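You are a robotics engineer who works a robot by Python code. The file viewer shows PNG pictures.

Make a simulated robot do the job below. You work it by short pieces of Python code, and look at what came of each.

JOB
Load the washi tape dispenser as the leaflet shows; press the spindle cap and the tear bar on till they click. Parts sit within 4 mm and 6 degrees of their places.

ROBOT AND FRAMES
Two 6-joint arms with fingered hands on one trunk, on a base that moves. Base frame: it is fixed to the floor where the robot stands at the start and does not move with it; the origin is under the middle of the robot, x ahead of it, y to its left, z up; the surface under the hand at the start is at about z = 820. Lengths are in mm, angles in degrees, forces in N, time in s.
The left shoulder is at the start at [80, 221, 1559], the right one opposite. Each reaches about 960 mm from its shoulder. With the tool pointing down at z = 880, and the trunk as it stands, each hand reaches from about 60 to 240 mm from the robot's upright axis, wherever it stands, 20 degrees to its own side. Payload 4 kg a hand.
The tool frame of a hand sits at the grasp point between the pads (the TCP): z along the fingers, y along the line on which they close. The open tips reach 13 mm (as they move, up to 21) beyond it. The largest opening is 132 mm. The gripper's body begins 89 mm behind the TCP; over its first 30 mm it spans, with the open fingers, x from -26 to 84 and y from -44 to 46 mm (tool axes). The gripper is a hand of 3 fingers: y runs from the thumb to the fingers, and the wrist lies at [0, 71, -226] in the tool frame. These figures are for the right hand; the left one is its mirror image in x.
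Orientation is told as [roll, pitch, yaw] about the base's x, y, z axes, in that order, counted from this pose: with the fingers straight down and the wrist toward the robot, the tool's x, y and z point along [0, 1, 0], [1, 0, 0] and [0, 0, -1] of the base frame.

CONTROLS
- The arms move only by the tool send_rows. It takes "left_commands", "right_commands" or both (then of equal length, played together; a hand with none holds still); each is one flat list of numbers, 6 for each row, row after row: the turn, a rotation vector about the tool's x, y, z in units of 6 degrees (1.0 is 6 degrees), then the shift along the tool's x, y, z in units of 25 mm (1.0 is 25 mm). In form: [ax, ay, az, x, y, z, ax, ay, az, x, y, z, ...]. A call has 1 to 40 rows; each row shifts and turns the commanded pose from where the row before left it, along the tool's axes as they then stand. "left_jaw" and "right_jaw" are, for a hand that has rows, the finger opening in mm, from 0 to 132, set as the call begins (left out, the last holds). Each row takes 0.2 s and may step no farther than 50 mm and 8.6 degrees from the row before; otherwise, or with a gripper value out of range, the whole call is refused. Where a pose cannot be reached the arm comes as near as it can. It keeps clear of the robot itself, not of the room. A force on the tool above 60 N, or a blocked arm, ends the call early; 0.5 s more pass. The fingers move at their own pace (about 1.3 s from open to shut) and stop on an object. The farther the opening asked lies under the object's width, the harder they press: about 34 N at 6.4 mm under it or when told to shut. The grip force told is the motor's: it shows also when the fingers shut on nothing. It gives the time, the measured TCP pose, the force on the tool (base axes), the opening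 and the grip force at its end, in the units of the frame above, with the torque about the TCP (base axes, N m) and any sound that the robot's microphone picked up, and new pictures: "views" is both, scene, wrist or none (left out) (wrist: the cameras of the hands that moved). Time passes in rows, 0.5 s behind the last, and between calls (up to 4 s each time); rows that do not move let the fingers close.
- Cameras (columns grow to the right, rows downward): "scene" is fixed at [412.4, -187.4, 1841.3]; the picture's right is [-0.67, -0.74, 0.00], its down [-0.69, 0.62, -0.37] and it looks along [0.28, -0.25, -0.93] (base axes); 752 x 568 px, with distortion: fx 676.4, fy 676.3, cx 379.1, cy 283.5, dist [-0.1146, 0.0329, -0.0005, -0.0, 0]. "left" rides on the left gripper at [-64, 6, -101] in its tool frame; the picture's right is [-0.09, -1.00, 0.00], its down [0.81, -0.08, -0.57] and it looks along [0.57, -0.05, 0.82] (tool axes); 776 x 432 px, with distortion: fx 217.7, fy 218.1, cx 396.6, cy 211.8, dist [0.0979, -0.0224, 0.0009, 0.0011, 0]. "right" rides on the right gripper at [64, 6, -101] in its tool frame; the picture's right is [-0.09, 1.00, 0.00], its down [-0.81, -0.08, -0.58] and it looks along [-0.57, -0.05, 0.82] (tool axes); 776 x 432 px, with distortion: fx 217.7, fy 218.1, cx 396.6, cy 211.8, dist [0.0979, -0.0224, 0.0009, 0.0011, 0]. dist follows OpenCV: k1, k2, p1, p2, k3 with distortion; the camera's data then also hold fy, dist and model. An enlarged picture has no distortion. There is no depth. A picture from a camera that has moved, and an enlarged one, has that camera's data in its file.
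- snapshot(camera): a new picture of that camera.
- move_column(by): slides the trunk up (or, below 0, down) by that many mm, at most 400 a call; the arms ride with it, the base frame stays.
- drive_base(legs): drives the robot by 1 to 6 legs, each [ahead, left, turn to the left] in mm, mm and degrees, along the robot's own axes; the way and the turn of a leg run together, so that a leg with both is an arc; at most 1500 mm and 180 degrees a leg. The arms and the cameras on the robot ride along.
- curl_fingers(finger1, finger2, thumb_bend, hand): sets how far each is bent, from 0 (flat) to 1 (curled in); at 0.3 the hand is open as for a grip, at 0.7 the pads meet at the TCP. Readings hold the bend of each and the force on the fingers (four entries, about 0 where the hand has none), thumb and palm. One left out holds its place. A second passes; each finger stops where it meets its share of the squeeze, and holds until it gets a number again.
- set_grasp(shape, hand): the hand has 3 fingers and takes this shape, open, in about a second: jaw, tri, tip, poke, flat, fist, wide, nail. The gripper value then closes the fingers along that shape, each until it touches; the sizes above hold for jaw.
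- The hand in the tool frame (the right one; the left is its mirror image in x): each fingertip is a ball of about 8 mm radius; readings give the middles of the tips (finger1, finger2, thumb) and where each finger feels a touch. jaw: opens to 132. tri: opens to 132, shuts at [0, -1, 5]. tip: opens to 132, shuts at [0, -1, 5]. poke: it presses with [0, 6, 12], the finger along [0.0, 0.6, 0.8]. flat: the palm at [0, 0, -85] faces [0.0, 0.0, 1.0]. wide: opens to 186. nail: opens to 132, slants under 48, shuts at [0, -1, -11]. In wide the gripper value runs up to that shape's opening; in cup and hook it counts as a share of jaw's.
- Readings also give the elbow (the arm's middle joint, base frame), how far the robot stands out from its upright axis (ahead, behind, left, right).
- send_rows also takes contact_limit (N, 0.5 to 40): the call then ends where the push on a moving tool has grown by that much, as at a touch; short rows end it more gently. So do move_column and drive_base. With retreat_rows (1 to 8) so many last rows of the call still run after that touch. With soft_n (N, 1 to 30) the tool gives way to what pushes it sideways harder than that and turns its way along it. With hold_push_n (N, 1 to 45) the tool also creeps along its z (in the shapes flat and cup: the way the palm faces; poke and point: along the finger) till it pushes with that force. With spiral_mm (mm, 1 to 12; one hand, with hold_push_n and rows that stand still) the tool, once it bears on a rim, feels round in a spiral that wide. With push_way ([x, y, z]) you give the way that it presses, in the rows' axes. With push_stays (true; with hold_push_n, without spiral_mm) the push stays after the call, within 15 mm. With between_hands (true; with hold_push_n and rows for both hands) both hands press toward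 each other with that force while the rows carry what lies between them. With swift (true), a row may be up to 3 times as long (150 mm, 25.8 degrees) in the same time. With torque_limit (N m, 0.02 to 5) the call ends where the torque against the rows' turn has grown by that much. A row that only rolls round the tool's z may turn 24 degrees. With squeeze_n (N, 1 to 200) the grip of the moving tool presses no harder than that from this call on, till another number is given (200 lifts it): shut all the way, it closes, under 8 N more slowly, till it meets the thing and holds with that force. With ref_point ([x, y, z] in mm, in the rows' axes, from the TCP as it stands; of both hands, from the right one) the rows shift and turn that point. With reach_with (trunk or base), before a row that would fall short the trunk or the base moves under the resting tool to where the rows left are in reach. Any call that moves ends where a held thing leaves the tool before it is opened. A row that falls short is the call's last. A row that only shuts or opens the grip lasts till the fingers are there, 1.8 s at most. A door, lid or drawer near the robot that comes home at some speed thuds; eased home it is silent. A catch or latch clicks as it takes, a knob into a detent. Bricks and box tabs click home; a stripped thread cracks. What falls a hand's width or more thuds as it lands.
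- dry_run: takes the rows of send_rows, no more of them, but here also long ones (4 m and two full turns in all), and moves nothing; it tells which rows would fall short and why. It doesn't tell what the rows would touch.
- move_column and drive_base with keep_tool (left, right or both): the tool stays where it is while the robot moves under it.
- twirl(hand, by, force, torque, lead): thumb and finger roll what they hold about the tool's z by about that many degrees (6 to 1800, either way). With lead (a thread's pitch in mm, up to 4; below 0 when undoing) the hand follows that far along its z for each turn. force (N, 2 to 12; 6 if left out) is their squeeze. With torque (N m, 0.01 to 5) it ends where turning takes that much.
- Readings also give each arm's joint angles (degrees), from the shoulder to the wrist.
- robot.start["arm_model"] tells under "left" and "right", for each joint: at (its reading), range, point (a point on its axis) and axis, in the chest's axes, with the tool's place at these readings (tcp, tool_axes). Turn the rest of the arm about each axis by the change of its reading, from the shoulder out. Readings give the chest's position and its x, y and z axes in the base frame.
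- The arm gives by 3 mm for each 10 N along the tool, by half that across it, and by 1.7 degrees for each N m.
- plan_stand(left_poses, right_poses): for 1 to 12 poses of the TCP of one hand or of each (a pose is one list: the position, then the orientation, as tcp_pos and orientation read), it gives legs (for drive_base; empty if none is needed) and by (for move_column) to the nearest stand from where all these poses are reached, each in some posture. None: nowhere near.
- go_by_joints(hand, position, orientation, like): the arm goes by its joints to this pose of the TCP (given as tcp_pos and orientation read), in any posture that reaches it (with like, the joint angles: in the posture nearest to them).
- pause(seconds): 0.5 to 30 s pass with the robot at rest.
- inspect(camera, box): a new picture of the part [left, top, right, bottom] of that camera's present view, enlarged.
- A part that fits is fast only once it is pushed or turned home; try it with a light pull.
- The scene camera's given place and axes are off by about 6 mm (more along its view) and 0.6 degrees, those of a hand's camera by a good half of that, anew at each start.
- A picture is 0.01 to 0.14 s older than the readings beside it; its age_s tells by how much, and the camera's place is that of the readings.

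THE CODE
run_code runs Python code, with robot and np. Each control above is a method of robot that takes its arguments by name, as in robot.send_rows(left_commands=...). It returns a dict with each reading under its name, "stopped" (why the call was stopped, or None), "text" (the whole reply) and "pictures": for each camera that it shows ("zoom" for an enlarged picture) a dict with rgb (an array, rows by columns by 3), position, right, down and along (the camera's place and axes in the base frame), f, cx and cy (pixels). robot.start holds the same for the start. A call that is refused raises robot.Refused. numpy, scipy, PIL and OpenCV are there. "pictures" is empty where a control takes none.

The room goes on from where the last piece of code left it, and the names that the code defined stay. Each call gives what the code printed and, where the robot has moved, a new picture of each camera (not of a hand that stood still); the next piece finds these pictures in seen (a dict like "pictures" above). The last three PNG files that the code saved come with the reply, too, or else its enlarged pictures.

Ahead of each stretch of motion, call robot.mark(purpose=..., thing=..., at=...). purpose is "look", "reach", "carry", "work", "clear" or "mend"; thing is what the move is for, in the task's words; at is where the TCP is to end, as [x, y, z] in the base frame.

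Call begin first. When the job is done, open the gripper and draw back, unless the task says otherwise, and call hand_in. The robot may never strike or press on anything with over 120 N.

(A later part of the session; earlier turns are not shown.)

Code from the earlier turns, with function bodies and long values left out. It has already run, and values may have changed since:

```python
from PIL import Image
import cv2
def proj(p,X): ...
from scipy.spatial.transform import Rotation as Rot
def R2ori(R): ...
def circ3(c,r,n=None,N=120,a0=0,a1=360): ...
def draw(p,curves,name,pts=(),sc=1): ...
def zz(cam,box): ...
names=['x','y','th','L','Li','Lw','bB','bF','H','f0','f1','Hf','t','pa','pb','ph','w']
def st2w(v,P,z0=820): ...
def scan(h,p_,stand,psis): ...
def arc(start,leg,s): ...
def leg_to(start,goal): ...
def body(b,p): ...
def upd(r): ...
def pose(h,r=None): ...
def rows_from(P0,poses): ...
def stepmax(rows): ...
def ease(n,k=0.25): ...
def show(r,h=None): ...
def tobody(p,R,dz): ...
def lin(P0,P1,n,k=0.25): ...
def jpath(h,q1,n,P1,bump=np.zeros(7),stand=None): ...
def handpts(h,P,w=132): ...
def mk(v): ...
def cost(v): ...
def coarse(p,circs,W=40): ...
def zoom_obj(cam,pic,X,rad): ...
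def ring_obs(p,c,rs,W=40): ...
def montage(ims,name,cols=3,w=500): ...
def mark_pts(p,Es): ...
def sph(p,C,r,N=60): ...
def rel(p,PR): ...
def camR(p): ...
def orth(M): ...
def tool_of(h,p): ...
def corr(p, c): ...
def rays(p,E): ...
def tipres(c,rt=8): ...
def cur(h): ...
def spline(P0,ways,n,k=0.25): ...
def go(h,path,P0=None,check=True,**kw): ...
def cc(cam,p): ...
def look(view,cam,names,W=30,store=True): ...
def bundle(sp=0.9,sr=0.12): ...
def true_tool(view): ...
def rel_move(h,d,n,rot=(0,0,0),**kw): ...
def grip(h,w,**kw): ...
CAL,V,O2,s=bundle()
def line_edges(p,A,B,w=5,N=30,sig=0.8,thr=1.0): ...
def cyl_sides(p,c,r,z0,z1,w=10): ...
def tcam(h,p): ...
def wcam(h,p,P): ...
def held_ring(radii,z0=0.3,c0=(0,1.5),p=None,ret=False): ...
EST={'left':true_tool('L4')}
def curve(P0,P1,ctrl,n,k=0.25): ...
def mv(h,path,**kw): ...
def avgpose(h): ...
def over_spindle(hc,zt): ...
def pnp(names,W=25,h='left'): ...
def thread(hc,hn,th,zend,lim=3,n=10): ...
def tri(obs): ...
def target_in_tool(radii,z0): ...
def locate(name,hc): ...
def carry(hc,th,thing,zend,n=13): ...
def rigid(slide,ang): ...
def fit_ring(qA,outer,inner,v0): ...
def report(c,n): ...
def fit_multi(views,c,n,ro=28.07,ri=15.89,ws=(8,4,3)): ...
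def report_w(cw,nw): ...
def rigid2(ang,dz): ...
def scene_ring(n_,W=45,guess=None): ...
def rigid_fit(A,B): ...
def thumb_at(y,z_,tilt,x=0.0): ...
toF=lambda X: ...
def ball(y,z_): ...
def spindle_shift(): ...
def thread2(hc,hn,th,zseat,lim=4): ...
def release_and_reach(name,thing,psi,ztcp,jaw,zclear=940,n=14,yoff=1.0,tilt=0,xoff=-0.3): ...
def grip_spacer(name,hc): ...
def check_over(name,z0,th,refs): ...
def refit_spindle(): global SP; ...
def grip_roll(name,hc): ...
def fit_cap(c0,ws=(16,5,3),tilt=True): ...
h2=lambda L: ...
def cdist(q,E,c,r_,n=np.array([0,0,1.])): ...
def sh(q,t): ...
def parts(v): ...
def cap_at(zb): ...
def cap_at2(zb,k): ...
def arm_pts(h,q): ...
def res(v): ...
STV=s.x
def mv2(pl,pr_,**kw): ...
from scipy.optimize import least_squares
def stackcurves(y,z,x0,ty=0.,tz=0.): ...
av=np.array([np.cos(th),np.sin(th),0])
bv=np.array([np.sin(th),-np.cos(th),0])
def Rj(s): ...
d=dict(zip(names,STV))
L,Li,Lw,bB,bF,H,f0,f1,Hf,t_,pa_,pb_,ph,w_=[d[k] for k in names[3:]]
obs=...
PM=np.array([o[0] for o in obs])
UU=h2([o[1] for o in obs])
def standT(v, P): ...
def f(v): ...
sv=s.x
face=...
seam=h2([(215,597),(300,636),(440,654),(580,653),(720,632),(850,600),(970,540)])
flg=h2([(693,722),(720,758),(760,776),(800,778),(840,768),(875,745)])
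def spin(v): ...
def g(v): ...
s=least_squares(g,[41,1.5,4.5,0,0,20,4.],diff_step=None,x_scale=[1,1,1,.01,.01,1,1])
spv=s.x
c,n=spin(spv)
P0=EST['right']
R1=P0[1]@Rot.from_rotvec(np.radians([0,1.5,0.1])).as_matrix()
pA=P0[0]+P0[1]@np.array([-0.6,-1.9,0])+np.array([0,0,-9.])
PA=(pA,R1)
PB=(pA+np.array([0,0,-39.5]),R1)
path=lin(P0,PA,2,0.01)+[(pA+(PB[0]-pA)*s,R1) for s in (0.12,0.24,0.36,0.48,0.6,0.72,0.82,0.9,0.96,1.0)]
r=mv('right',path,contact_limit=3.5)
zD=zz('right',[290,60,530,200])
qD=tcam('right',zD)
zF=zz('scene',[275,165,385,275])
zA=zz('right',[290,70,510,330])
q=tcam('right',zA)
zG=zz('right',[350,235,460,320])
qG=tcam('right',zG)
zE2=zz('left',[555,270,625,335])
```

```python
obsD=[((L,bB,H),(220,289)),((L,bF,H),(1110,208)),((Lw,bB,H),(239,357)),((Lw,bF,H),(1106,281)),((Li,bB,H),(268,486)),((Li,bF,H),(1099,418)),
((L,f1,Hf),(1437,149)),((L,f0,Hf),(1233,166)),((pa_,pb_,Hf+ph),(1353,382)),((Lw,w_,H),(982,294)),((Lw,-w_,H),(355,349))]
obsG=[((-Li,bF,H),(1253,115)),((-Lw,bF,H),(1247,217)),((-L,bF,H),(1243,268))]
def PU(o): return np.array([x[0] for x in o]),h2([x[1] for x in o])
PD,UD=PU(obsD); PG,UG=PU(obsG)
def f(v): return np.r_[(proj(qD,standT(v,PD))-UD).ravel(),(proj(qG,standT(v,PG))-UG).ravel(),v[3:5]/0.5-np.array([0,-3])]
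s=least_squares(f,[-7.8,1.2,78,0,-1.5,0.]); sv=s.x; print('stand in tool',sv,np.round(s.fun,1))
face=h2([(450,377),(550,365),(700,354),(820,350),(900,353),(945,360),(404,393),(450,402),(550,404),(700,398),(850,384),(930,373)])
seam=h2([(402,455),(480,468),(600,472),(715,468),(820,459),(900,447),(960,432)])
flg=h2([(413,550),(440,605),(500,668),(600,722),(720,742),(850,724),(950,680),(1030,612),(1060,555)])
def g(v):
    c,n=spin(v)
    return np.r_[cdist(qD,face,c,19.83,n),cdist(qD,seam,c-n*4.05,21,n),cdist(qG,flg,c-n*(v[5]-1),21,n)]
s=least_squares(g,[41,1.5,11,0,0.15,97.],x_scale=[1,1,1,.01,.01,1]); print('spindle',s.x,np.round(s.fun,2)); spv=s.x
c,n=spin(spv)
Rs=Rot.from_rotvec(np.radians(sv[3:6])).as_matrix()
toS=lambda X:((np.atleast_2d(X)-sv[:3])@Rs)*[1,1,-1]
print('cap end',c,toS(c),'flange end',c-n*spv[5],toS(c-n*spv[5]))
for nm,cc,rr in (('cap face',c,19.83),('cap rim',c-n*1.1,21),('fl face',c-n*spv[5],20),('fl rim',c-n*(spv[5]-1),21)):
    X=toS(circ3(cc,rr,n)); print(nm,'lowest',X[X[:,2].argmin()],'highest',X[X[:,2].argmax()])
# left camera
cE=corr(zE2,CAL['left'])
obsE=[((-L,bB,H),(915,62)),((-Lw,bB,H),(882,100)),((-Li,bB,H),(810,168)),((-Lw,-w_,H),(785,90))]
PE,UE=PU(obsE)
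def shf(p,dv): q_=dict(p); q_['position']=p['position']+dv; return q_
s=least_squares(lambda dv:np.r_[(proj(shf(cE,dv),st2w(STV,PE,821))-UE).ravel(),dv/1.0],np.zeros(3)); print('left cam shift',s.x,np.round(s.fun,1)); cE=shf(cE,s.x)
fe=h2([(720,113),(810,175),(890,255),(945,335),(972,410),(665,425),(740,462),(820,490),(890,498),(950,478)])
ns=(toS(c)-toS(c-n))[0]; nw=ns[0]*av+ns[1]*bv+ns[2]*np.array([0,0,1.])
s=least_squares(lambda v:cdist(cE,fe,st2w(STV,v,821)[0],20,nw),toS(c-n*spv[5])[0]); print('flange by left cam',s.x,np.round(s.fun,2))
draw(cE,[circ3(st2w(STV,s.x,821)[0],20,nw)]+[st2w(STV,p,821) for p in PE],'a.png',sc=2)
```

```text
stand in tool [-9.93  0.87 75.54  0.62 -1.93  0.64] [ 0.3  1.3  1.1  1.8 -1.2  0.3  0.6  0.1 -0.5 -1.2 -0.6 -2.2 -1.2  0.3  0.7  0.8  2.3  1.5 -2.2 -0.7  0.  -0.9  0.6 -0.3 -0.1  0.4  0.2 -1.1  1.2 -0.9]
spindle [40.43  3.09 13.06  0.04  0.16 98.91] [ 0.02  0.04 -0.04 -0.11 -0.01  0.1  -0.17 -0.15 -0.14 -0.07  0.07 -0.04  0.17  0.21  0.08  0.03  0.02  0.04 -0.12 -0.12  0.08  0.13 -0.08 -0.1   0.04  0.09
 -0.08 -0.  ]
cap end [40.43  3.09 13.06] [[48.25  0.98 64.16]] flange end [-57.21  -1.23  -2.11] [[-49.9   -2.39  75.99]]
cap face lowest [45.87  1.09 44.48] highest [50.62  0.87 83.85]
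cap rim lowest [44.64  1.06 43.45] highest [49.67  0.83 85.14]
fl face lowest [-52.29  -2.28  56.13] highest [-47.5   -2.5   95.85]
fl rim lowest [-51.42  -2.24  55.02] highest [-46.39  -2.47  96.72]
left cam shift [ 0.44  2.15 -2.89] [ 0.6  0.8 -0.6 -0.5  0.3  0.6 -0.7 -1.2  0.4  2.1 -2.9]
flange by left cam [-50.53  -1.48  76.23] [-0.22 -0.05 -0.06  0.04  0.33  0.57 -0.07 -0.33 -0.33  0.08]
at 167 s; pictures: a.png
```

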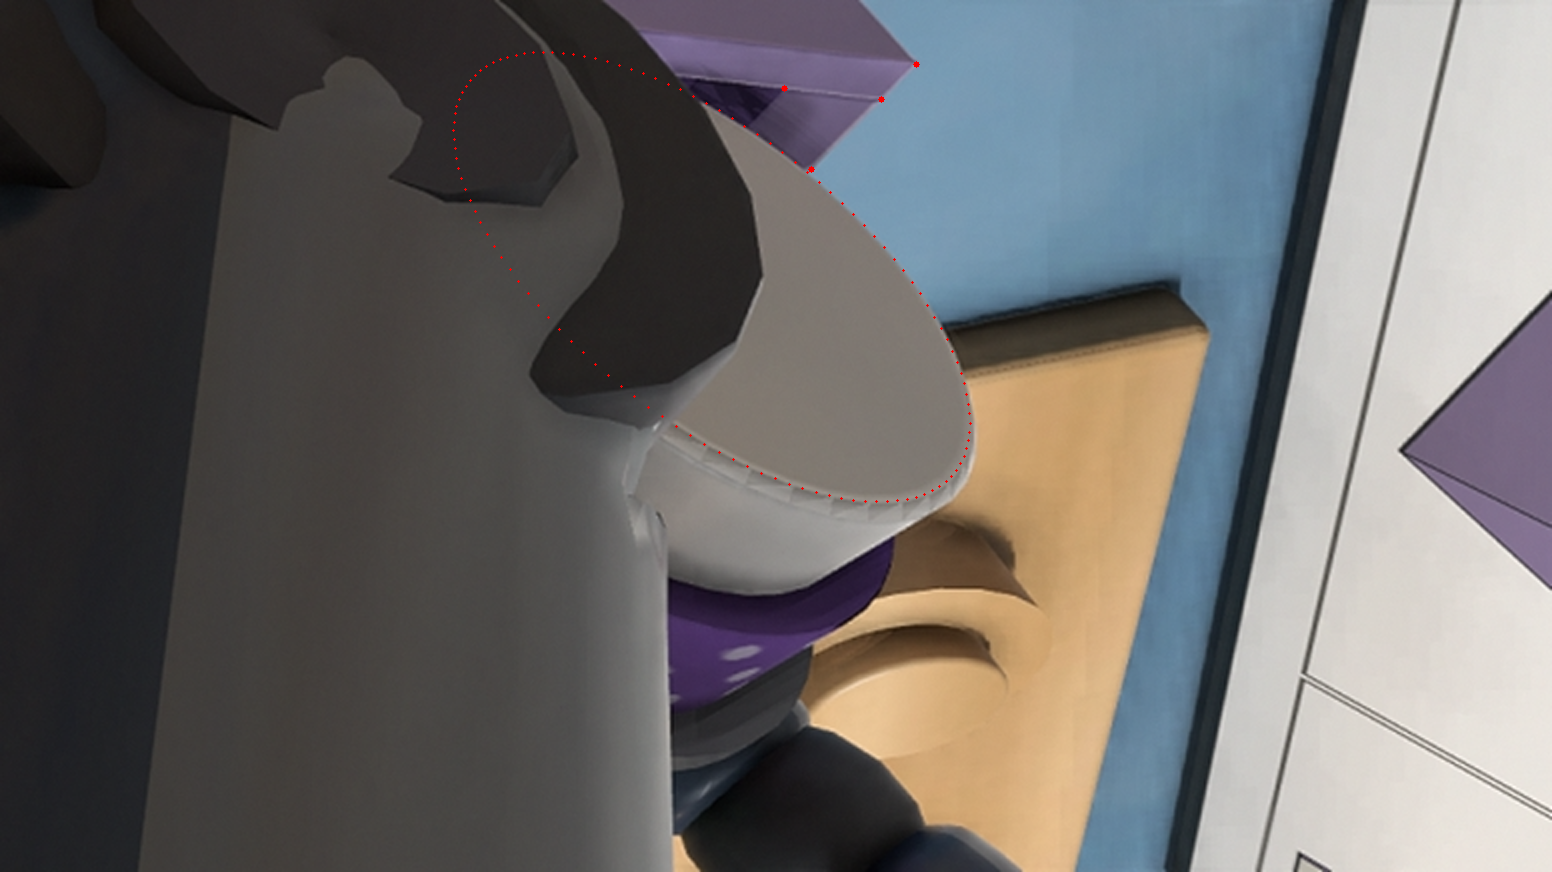

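```python
def relpose(capS,tilt,yaw):
    """tool pose (world) that puts the cap end centre at capS with given tilt (cap down) and yaw, in stand coords"""
    tl,yw=np.radians([tilt,yaw]); nS=np.array([np.cos(tl)*np.cos(yw),np.cos(tl)*np.sin(yw),-np.sin(tl)])
    c2=standT(sv,capS)[0]; n2=c2-standT(sv,np.array(capS)-nS)[0]
    ax=np.cross(n,n2); Rr=Rot.from_rotvec(ax/np.linalg.norm(ax)*np.arcsin(np.linalg.norm(ax))).as_matrix()
    return (PREF[0]+PREF[1]@(c2-Rr@c),PREF[1]@Rr)
PREF=EST['right']
W=[((49.7,0.6,64.7),6.9,1.3),((51.15,0.3,64.7),6.9,0.7),((50.9,0.1,64.3),5.6,0.2),((50.5,0,63.3),3.6,0),((50.1,0,61.8),1.7,0),((49.85,0,60),0.3,0)]
path=[relpose(*w) for w in W]
for P in path: print(np.round(P[0],1),np.round(R2ori(P[1]),1))
robot.mark(purpose='mend',thing='loaded spindle',at=[float(x) for x in path[-1][0]])
r=mv('right',path,contact_limit=3); print(r.get('right_touch'))
zD=zz('right',[290,60,530,200]); qD=tcam('right',zD)
Image.fromarray(cv2.resize(zD['rgb'],None,fx=2,fy=2,interpolation=cv2.INTER_CUBIC)).save('a.png')
zG=zz('right',[350,235,460,320]); qG=tcam('right',zG)
Image.fromarray(cv2.resize(zG['rgb'],None,fx=2,fy=2,interpolation=cv2.INTER_CUBIC)).save('c.png')
zE2=zz('left',[555,270,625,335]); Image.fromarray(cv2.resize(zE2['rgb'],None,fx=2,fy=2,interpolation=cv2.INTER_CUBIC)).save('b.png')
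```

```text
[ 838.8 -476.8  899.8] [ 1.3 -0.  76.7]
[ 837.4 -476.3  899.8] [ 1.3  0.1 77.3]
[ 838.  -476.3  898.4] [ 2.6  0.  77.8]
[ 838.7 -476.5  896. ] [ 4.6 -0.1 78. ]
[ 839.4 -476.7  893.1] [ 6.5 -0.2 78. ]
[ 839.9 -476.9  890.3] [ 7.9 -0.3 77.9]
stopped: None t 168.4
right [839.5, -477.2, 890.2] [8.2, 0.2, 77.5] F [1.3, -1.3, -1.7] T [-0.01, -0.02, 0.02] w 39.3 g 1.8 
   tips [[11.9, 29.7, 6.4], [-11.8, 28.6, 4.4], [-0.7, -28.5, 4.6]] ff [23.8, 26.1, 0.0, 0.1, 1.5, 0.0] q [-46.2, 38.0, 0.0, 55.8, -40.7, -90.6, -107.5]
  | right joints allow a turn about the tool's z of: [40.0, -60.0]
  | robot x, y, heading: [525.1, -9.7, -72.0]
  | chest position: [524.9, -11.3, 1403.1]
[[9.5, 29.6, 4.2], [-10.6, 26.8, 3.0], [-1.3, -24.2, 3.4]]
at 168 s; pictures: scene, right, a.png, c.png, b.png
```

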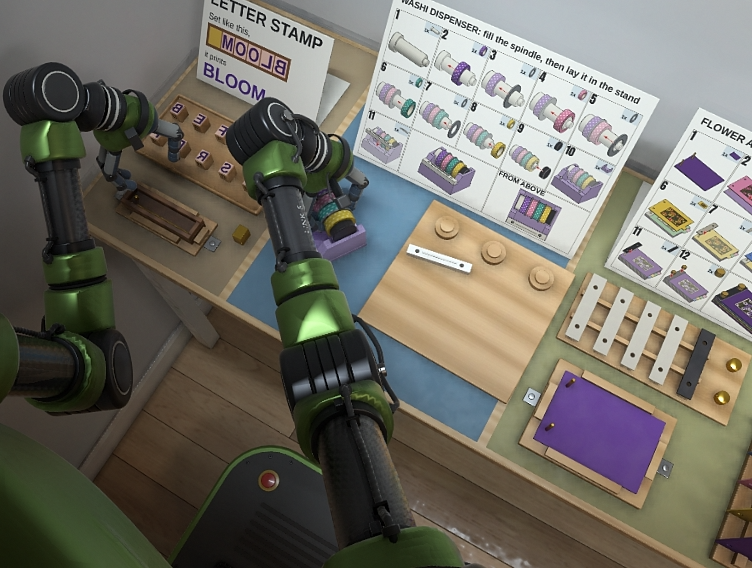

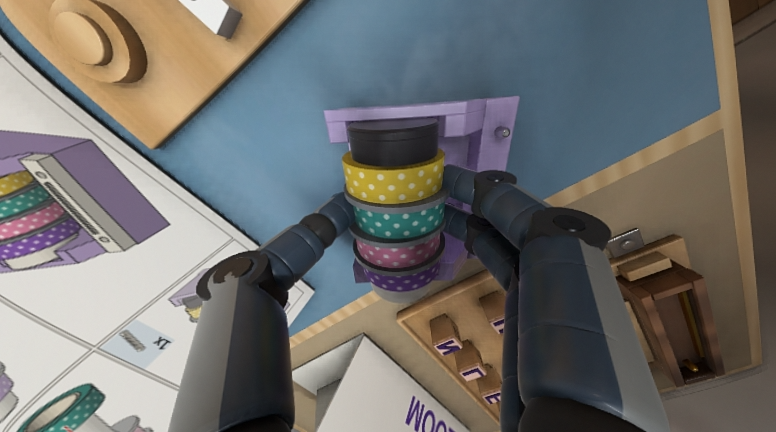

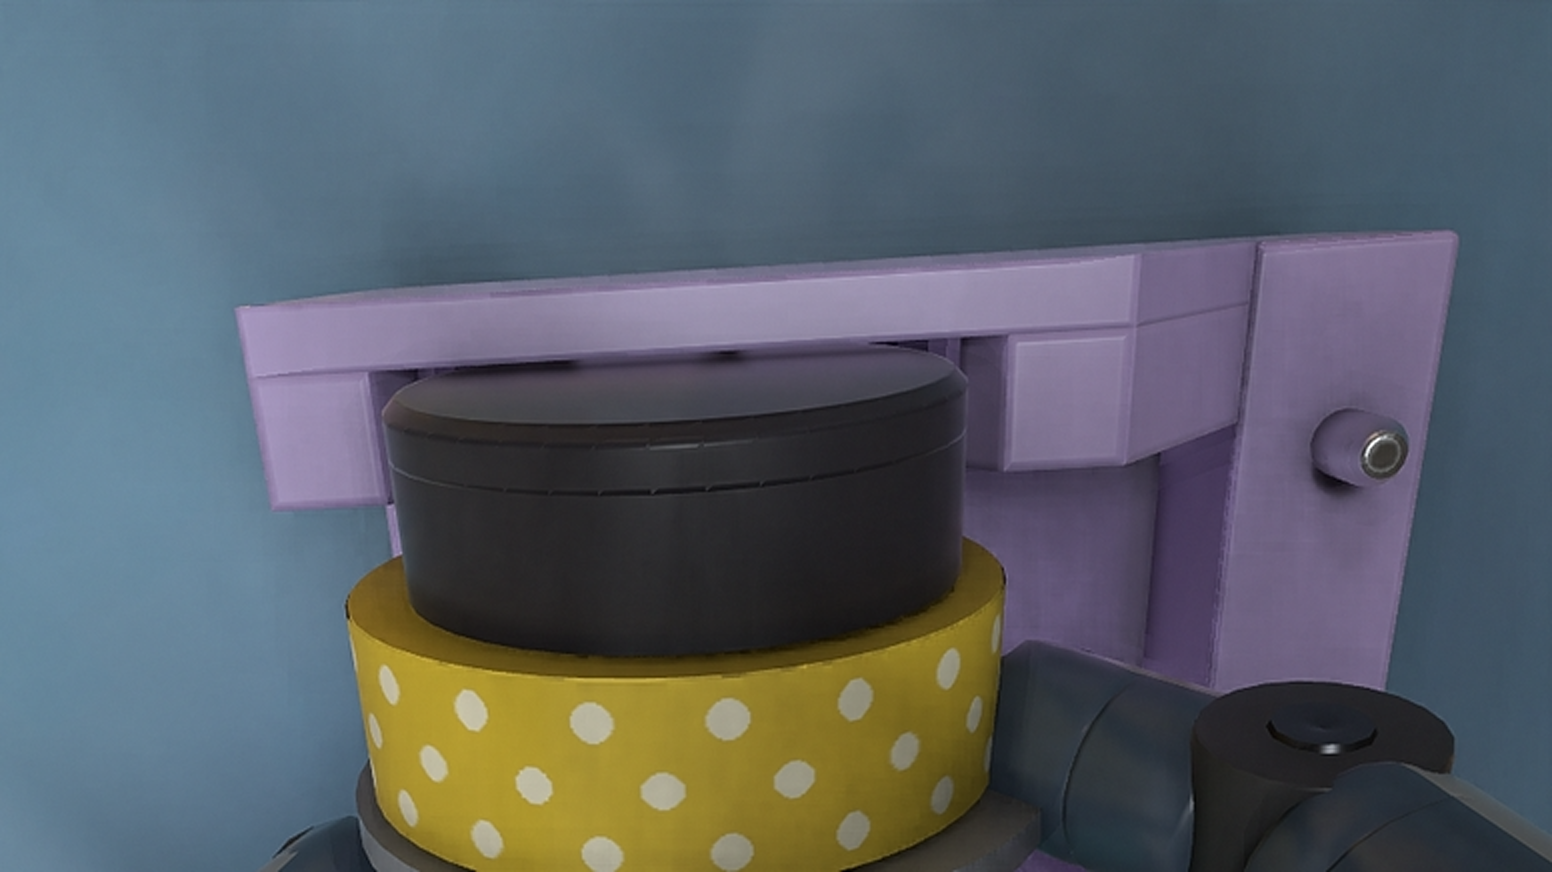

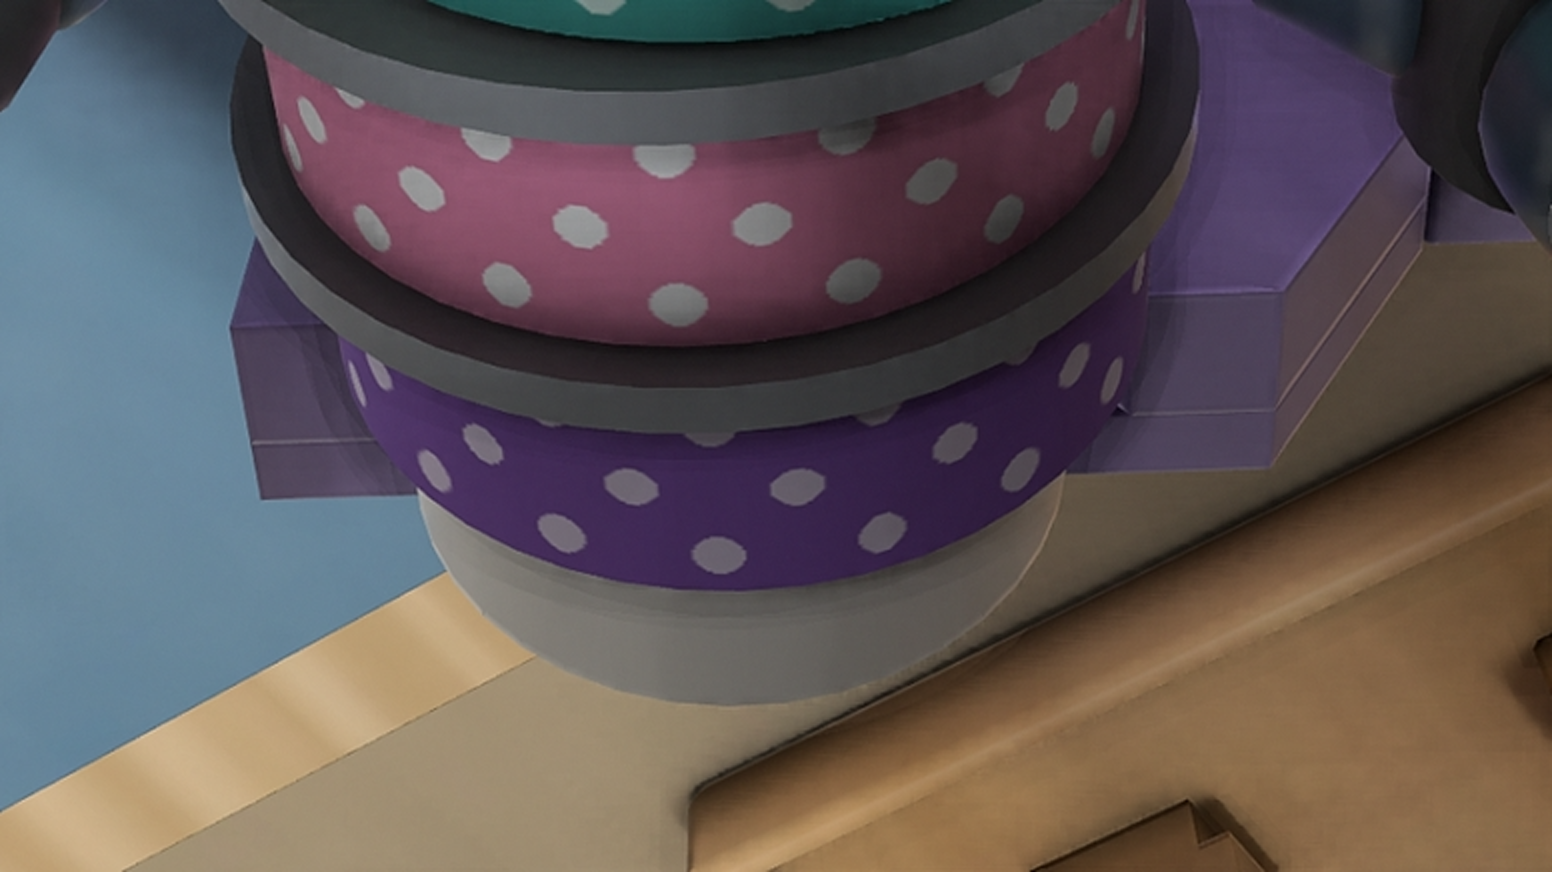

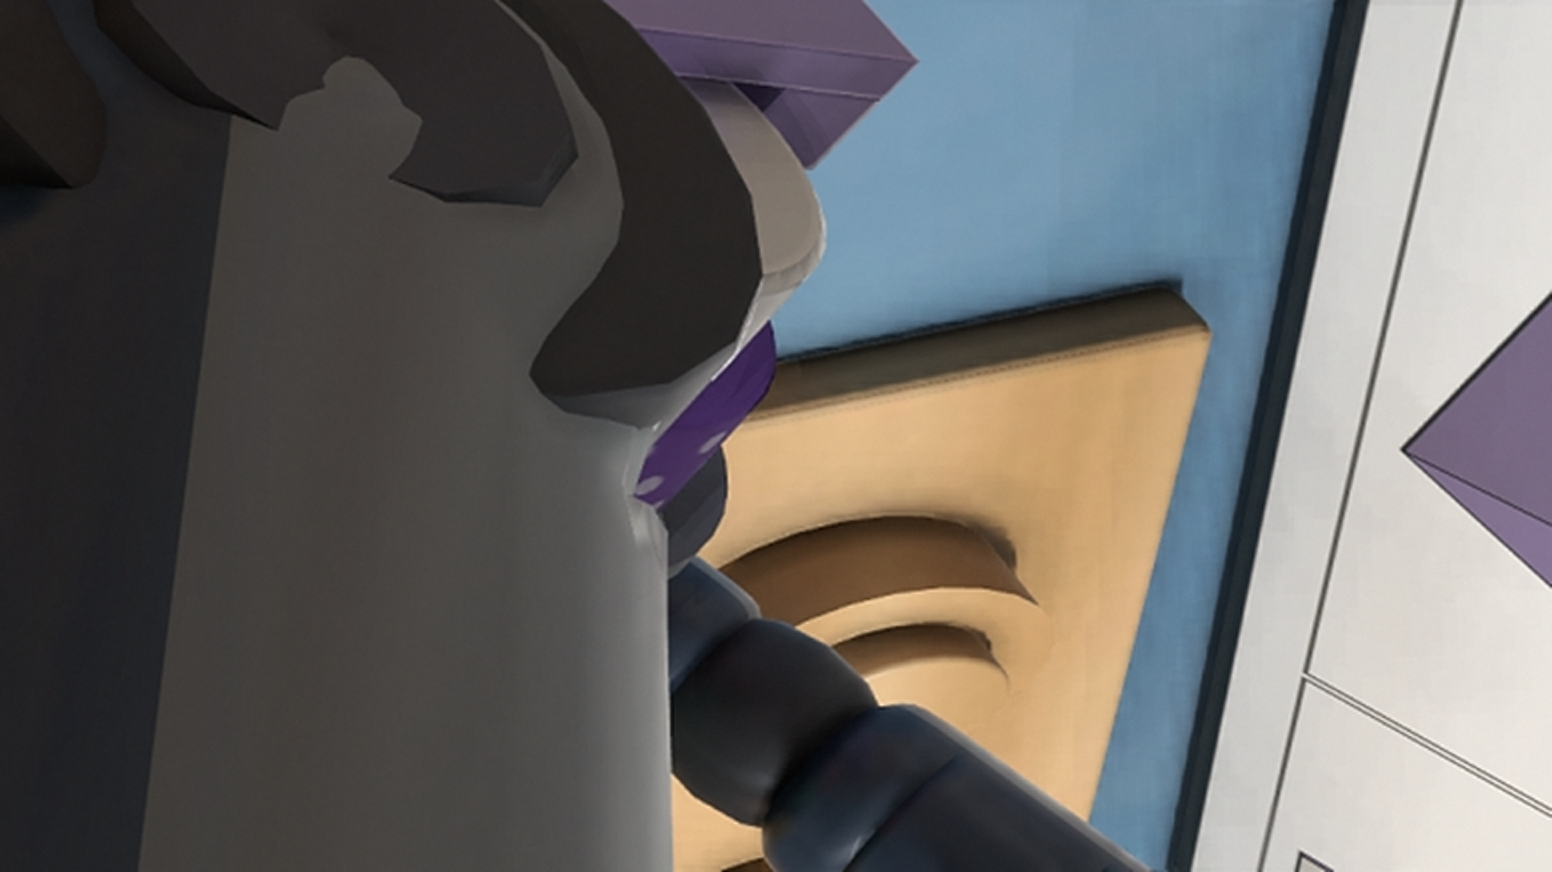

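```python
obsD=[((L,bB,H),(236,307)),((L,bF,H),(1140,253)),((Lw,bB,H),(251,378)),((Lw,bF,H),(1136,326)),((Li,bB,H),(273,511)),((Li,bF,H),(1127,465)),
((L,f1,Hf),(1459,232)),((L,f0,Hf),(1258,240)),((pa_,pb_,Hf+ph),(1384,455)),((Lw,w_,H),(1010,335)),((Lw,-w_,H),(368,371))]
obsG=[((-Li,bF,H),(1283,291)),((-Lw,bF,H),(1275,411)),((-L,bF,H),(1271,467)),((-Li,bB,H),(230,326)),((-Lw,bB,H),(251,443)),((-L,bB,H),(261,499))]
PD,UD=PU(obsD); PG,UG=PU(obsG)
def f(v): return np.r_[(proj(qD,standT(v,PD))-UD).ravel(),(proj(qG,standT(v,PG))-UG).ravel()]
s=least_squares(f,[-7.8,1.2,68,0,-8,0.]); sv=s.x; print('stand in tool',sv,np.round(s.fun,1))
face=h2([(397,403),(440,417),(520,424),(620,424),(720,418),(830,405),(920,386),(952,368),(430,377),(900,346)])
seam=h2([(392,468),(450,484),(550,493),(655,492),(760,484),(870,466),(940,446)])
flg=h2([(420,500),(440,560),(490,620),(600,685),(730,706),(850,692),(950,645),(1020,578),(1058,505)])
s=least_squares(g,[41,2,11,0,0.12,98.],x_scale=[1,1,1,.01,.01,1]); print('spindle',s.x,np.round(s.fun,2)); spv=s.x
c,n=spin(spv); Rs=Rot.from_rotvec(np.radians(sv[3:6])).as_matrix()
print('cap end',c,toS(c),'flange end',c-n*spv[5],toS(c-n*spv[5]))
```

```text
stand in tool [-17.57   1.43  65.59   0.11  -8.7    2.12] [ 0.2  1.2  0.9  1.7 -1.2 -0.5  0.1  0.3 -0.4 -1.7 -0.6 -1.6 -0.   0.2  0.6  2.   1.8  0.2 -2.7 -0.5  0.8 -0.4  0.9  0.4  0.3 -0.8  0.1 -1.3 -0.1  1.4 -0.2
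  0.3 -0.3 -0.8]
spindle [40.75  2.7  11.32  0.04  0.1  99.31] [-0.1  -0.12 -0.16 -0.17 -0.14 -0.1  -0.12 -0.19  0.   -0.05 -0.06  0.18  0.14  0.14  0.14  0.21  0.13 -0.03 -0.06  0.1   0.02  0.04 -0.14 -0.04  0.1   0.01]
cap end [40.75  2.7  11.32] [[49.45 -0.84 62.47]] flange end [-57.98  -1.16   1.35] [[-49.73  -1.03  57.38]]
at 168 s; pictures: none, as the robot has not moved
```

```python
PREF=EST['right']
W=[((49.5,-0.3,60.3),-1.8,0.05),((49.6,0,57.0),-0.6,0),((49.6,0,53),0,0),((49.6,0,49),0,0),((49.6,0,46),0,0),((49.6,0,43.8),0,0),((49.6,0,42.2),0,0),((49.6,0,41),0,0)]
path=[relpose(*w) for w in W]
robot.mark(purpose='carry',thing='loaded spindle',at=[float(x) for x in path[-2][0]])
r=mv('right',path,contact_limit=4); print(r.get('right_touch'))
zA=zz('right',[290,70,540,330]); q=tcam('right',zA)
Image.fromarray(cv2.resize(zA['rgb'],None,fx=2,fy=2,interpolation=cv2.INTER_CUBIC)).save('a.png')
zF=zz('scene',[275,165,385,275]); Image.fromarray(cv2.resize(zF['rgb'],None,fx=2,fy=2,interpolation=cv2.INTER_CUBIC)).save('c.png')
```

```text
stopped: None t 170.3
right [841.0, -476.9, 872.9] [5.0, 0.1, 77.6] F [-0.7, -0.4, 1.6] T [0.01, -0.01, 0.01] w 38.3 g 0.3 
   tips [[12.1, 30.2, 6.2], [-11.8, 28.6, 4.4], [-0.4, -27.7, 3.5]] ff [23.6, 25.4, 0.1, 0.1, 2.0, 0.1] q [-46.1, 35.7, 0.0, 57.1, -40.1, -87.3, -105.1]
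  | right joints allow a turn about the tool's z of: [40.0, -60.0]
  | robot x, y, heading: [525.1, -9.7, -72.0]
  | chest position: [524.6, -11.1, 1403.1]
[[9.6, 29.1, 6.2], [-10.3, 26.7, 3.7], [-2.8, -25.0, 3.5]]
at 170 s; pictures: scene, right, a.png, c.png
```

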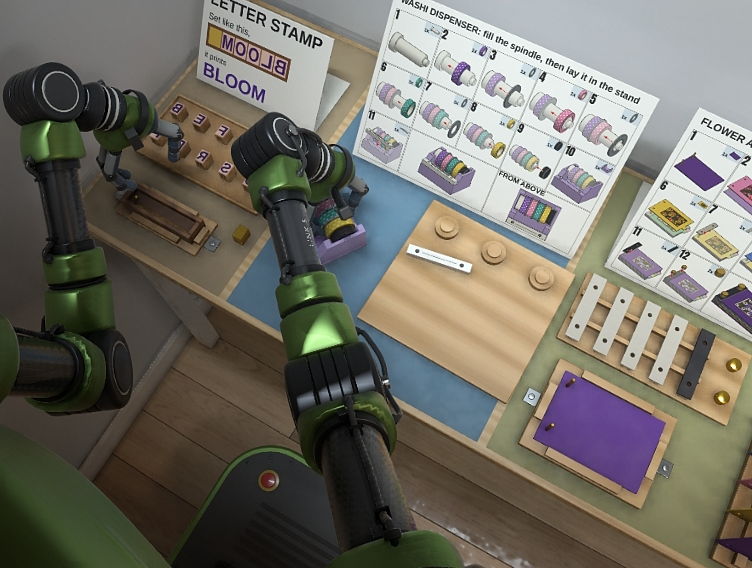

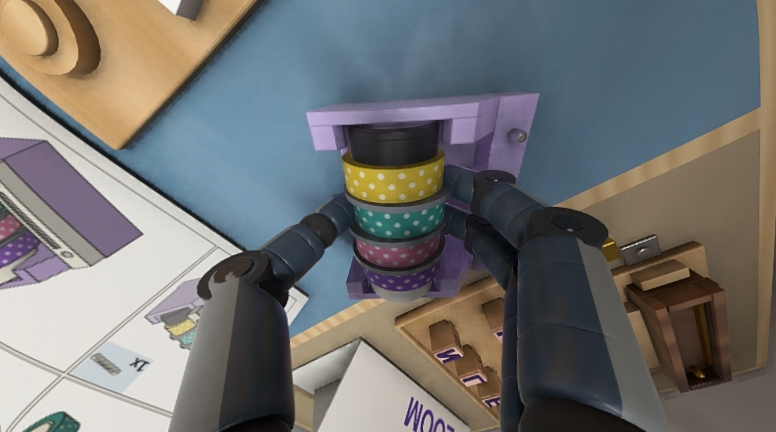

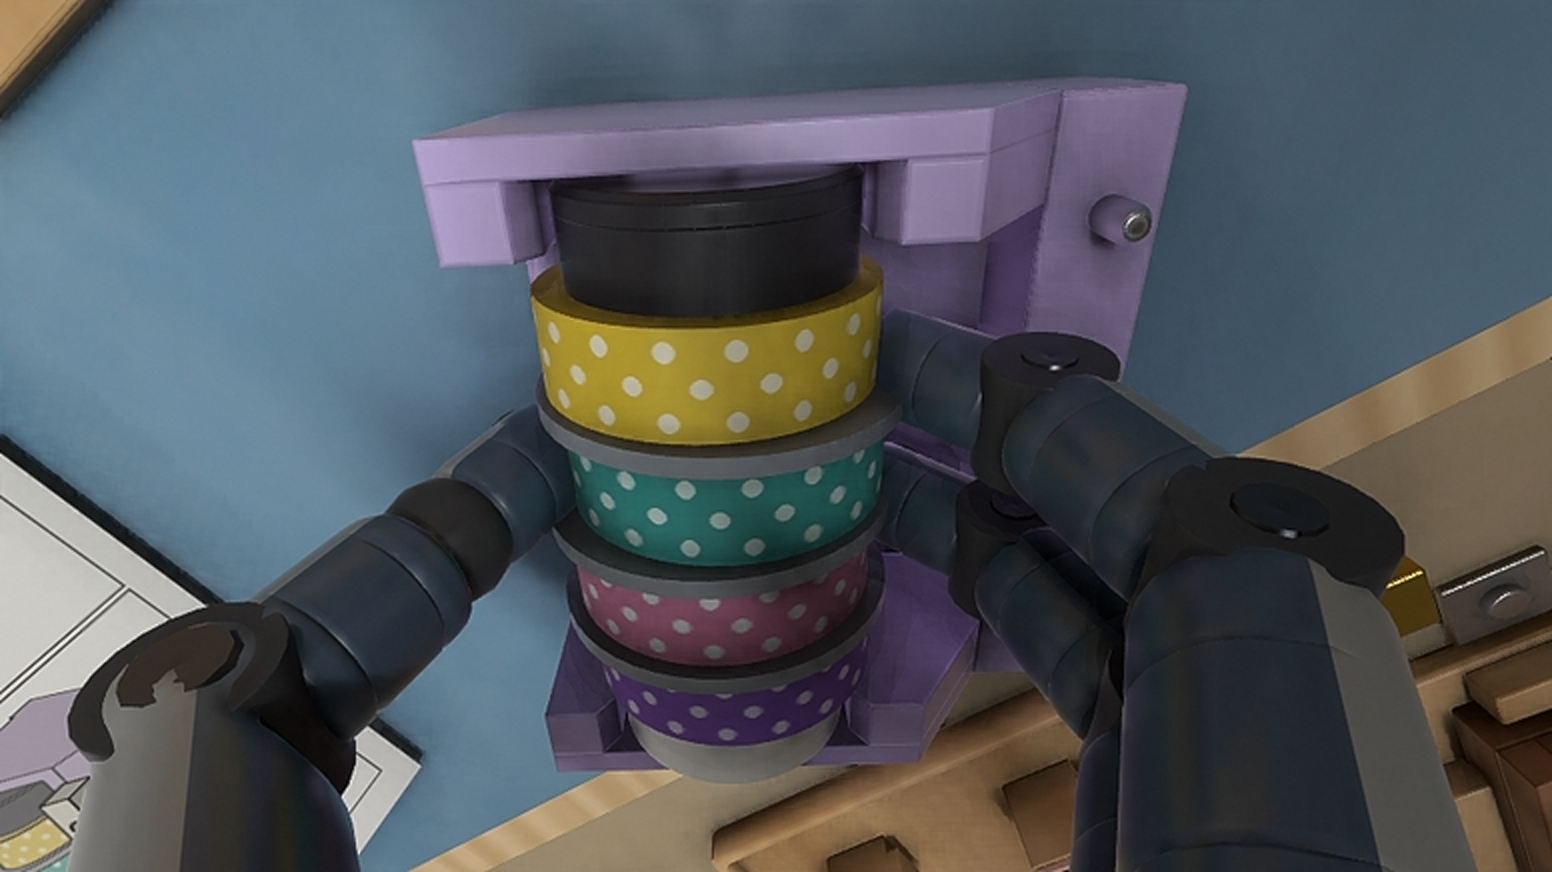

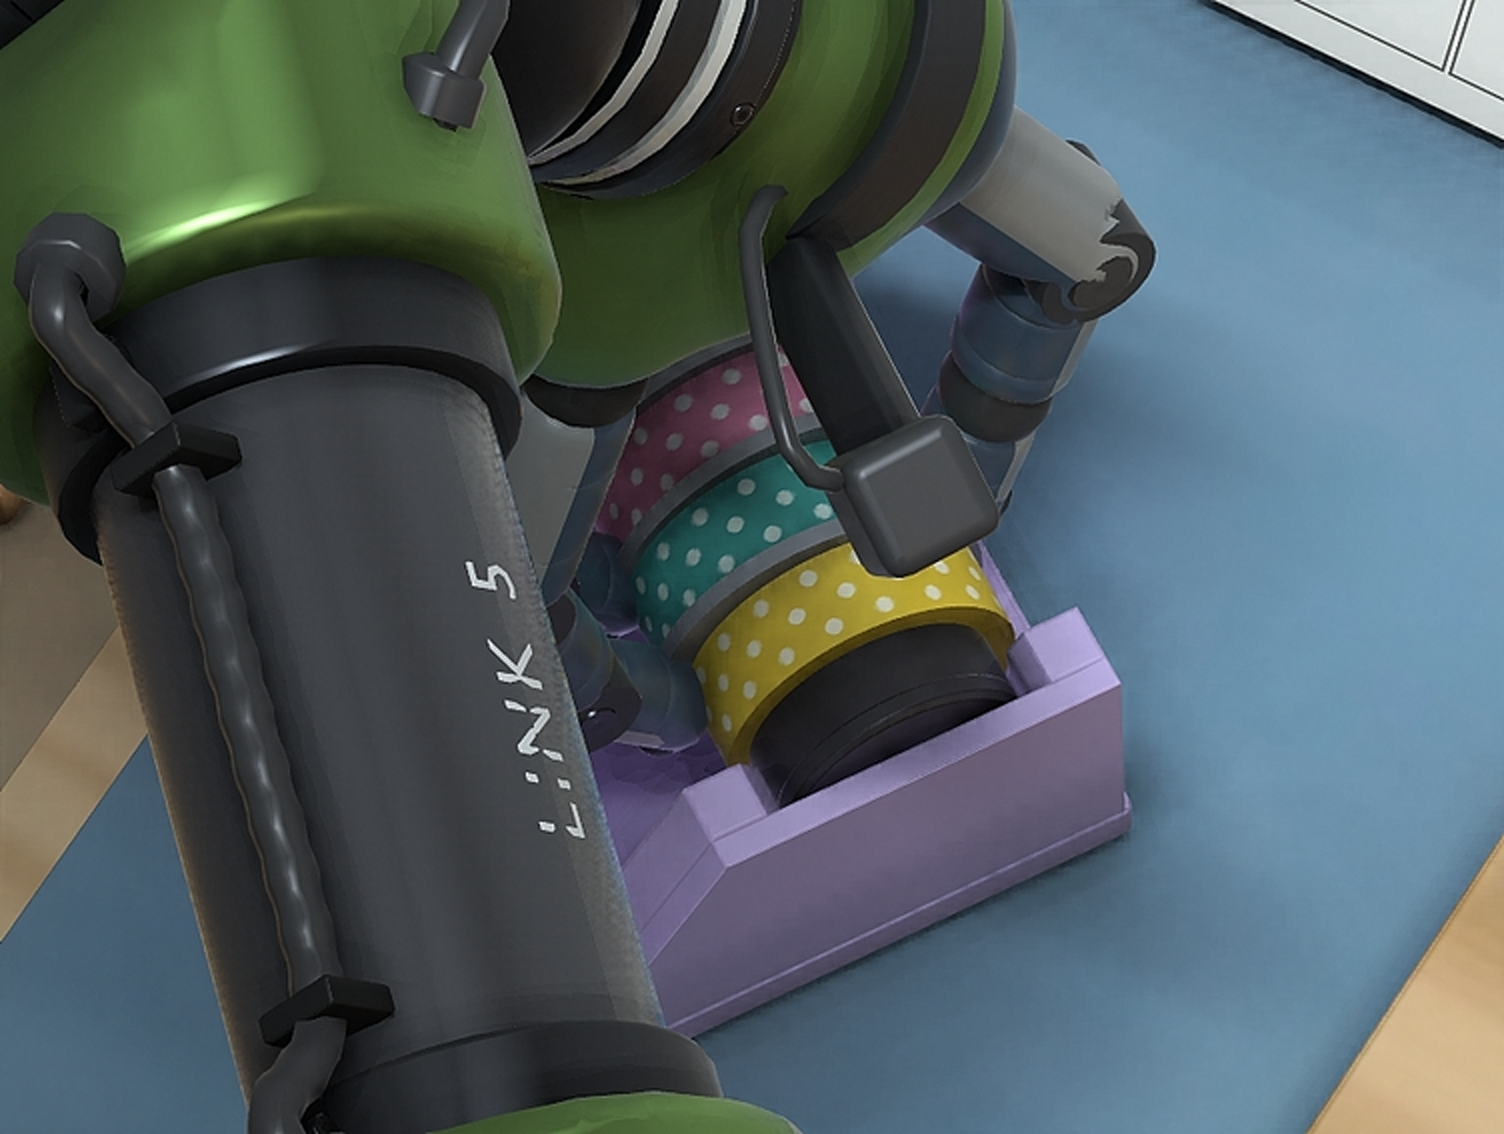

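```python
robot.mark(purpose='clear',thing='loaded spindle',at=[float(x) for x in EST['right'][0]+[0,0,60]])
r=grip('right',46); print(r.get('right_touch'))
zA=zz('right',[290,70,540,330]); q=tcam('right',zA)
Image.fromarray(cv2.resize(zA['rgb'],None,fx=2,fy=2,interpolation=cv2.INTER_CUBIC)).save('a.png')
```

```text
stopped: None t 171.7
right [840.2, -476.6, 871.0] [5.0, 0.1, 77.6] F [-0.3, -0.3, 0.3] T [-0.02, 0.0, -0.03] w 47.1 g 0.1 
   tips [[12.0, 34.1, 6.3], [-12.0, 31.5, 5.4], [-0.3, -32.5, 3.3]] ff [0.4, 0.7, 0.0, 0.0, 0.5, 0.0] q [-46.1, 35.8, 0.0, 56.7, -40.1, -87.1, -104.9]
  | right joints allow a turn about the tool's z of: [40.0, -60.0]
  | robot x, y, heading: [525.1, -9.7, -72.0]
  | chest position: [524.7, -11.2, 1403.1]
[[11.5, 29.4, 6.2], [-7.9, 28.2, 2.7], [-4.8, -26.6, 4.6]]
at 172 s; pictures: scene, right, a.png
```

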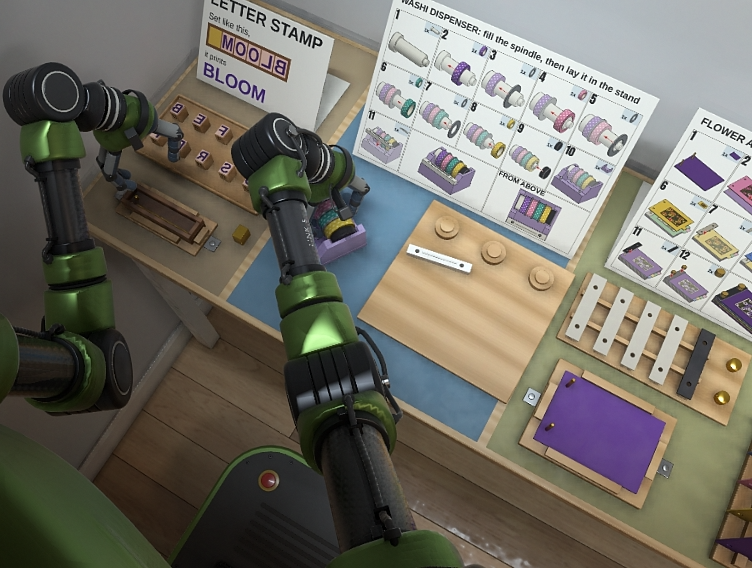

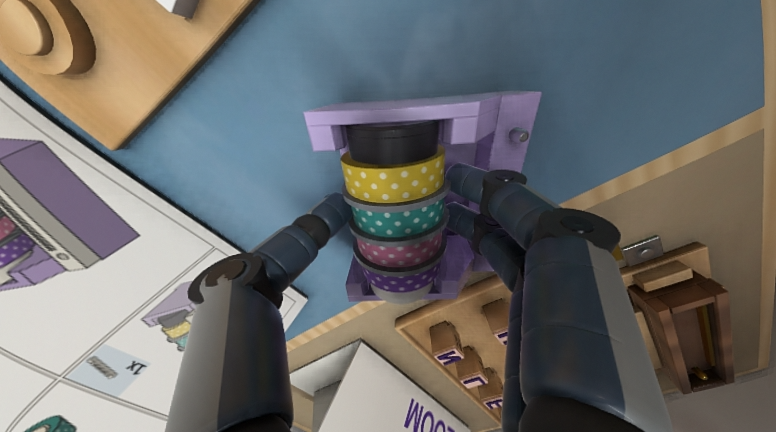

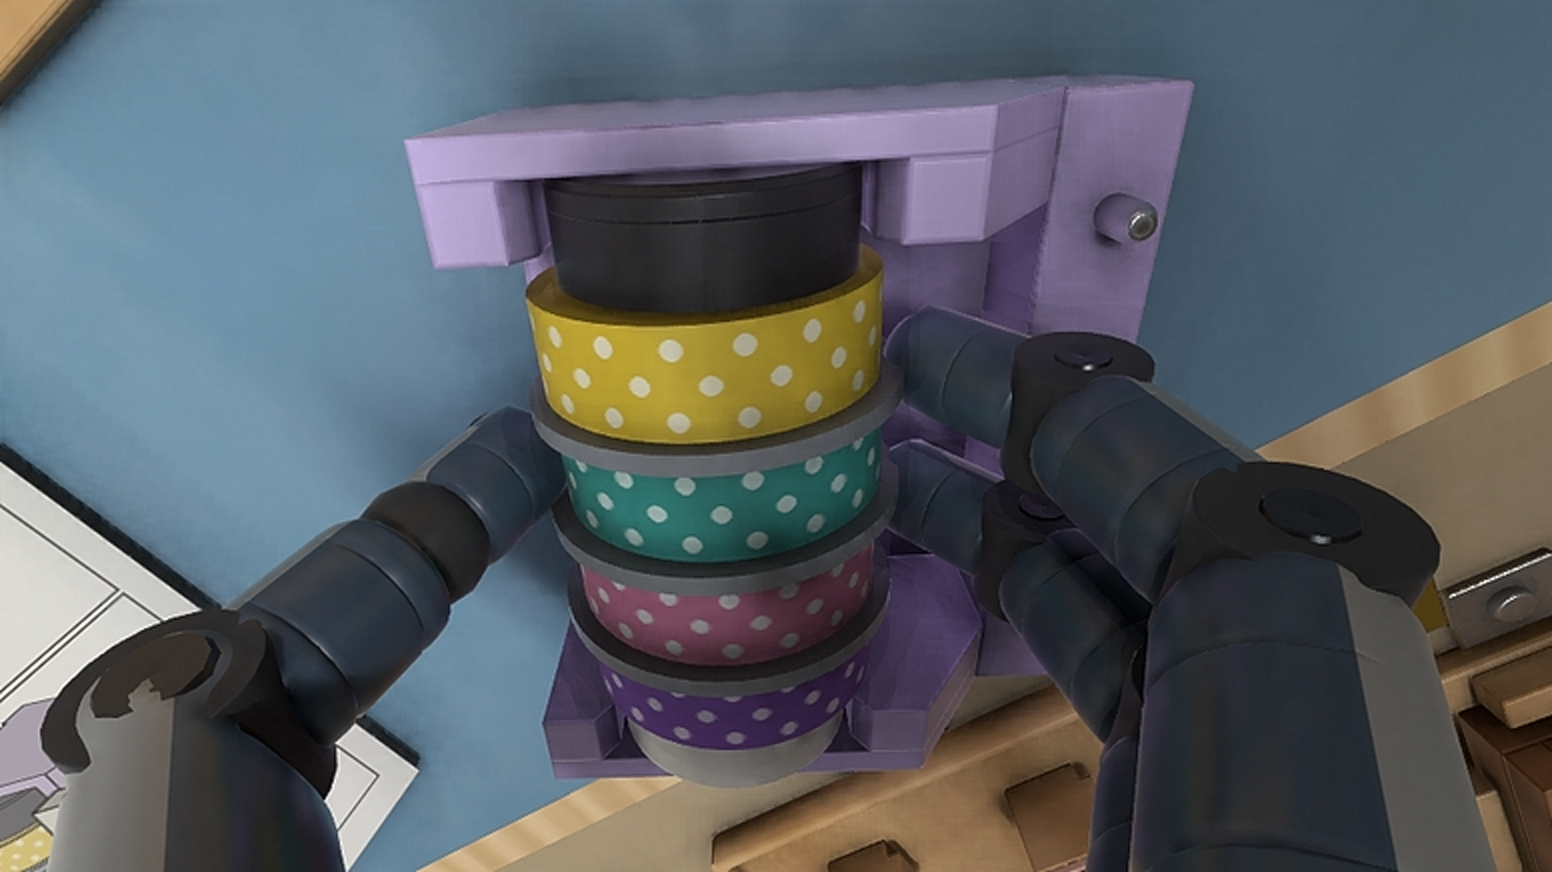

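```python
zH=zz('scene',[400,232,480,285]); cH=corr(zH,CAL['scene'])
Image.fromarray(cv2.resize(zH['rgb'],None,fx=2,fy=2,interpolation=cv2.INTER_CUBIC)).save('a.png')
zI=zz('scene',[415,140,480,197]); Image.fromarray(cv2.resize(zI['rgb'],None,fx=2,fy=2,interpolation=cv2.INTER_CUBIC)).save('b.png')
zJ=zz('scene',[495,182,570,245]); Image.fromarray(cv2.resize(zJ['rgb'],None,fx=2,fy=2,interpolation=cv2.INTER_CUBIC)).save('c.png')
```

```text
at 172 s; pictures: a.png, b.png, c.png
```

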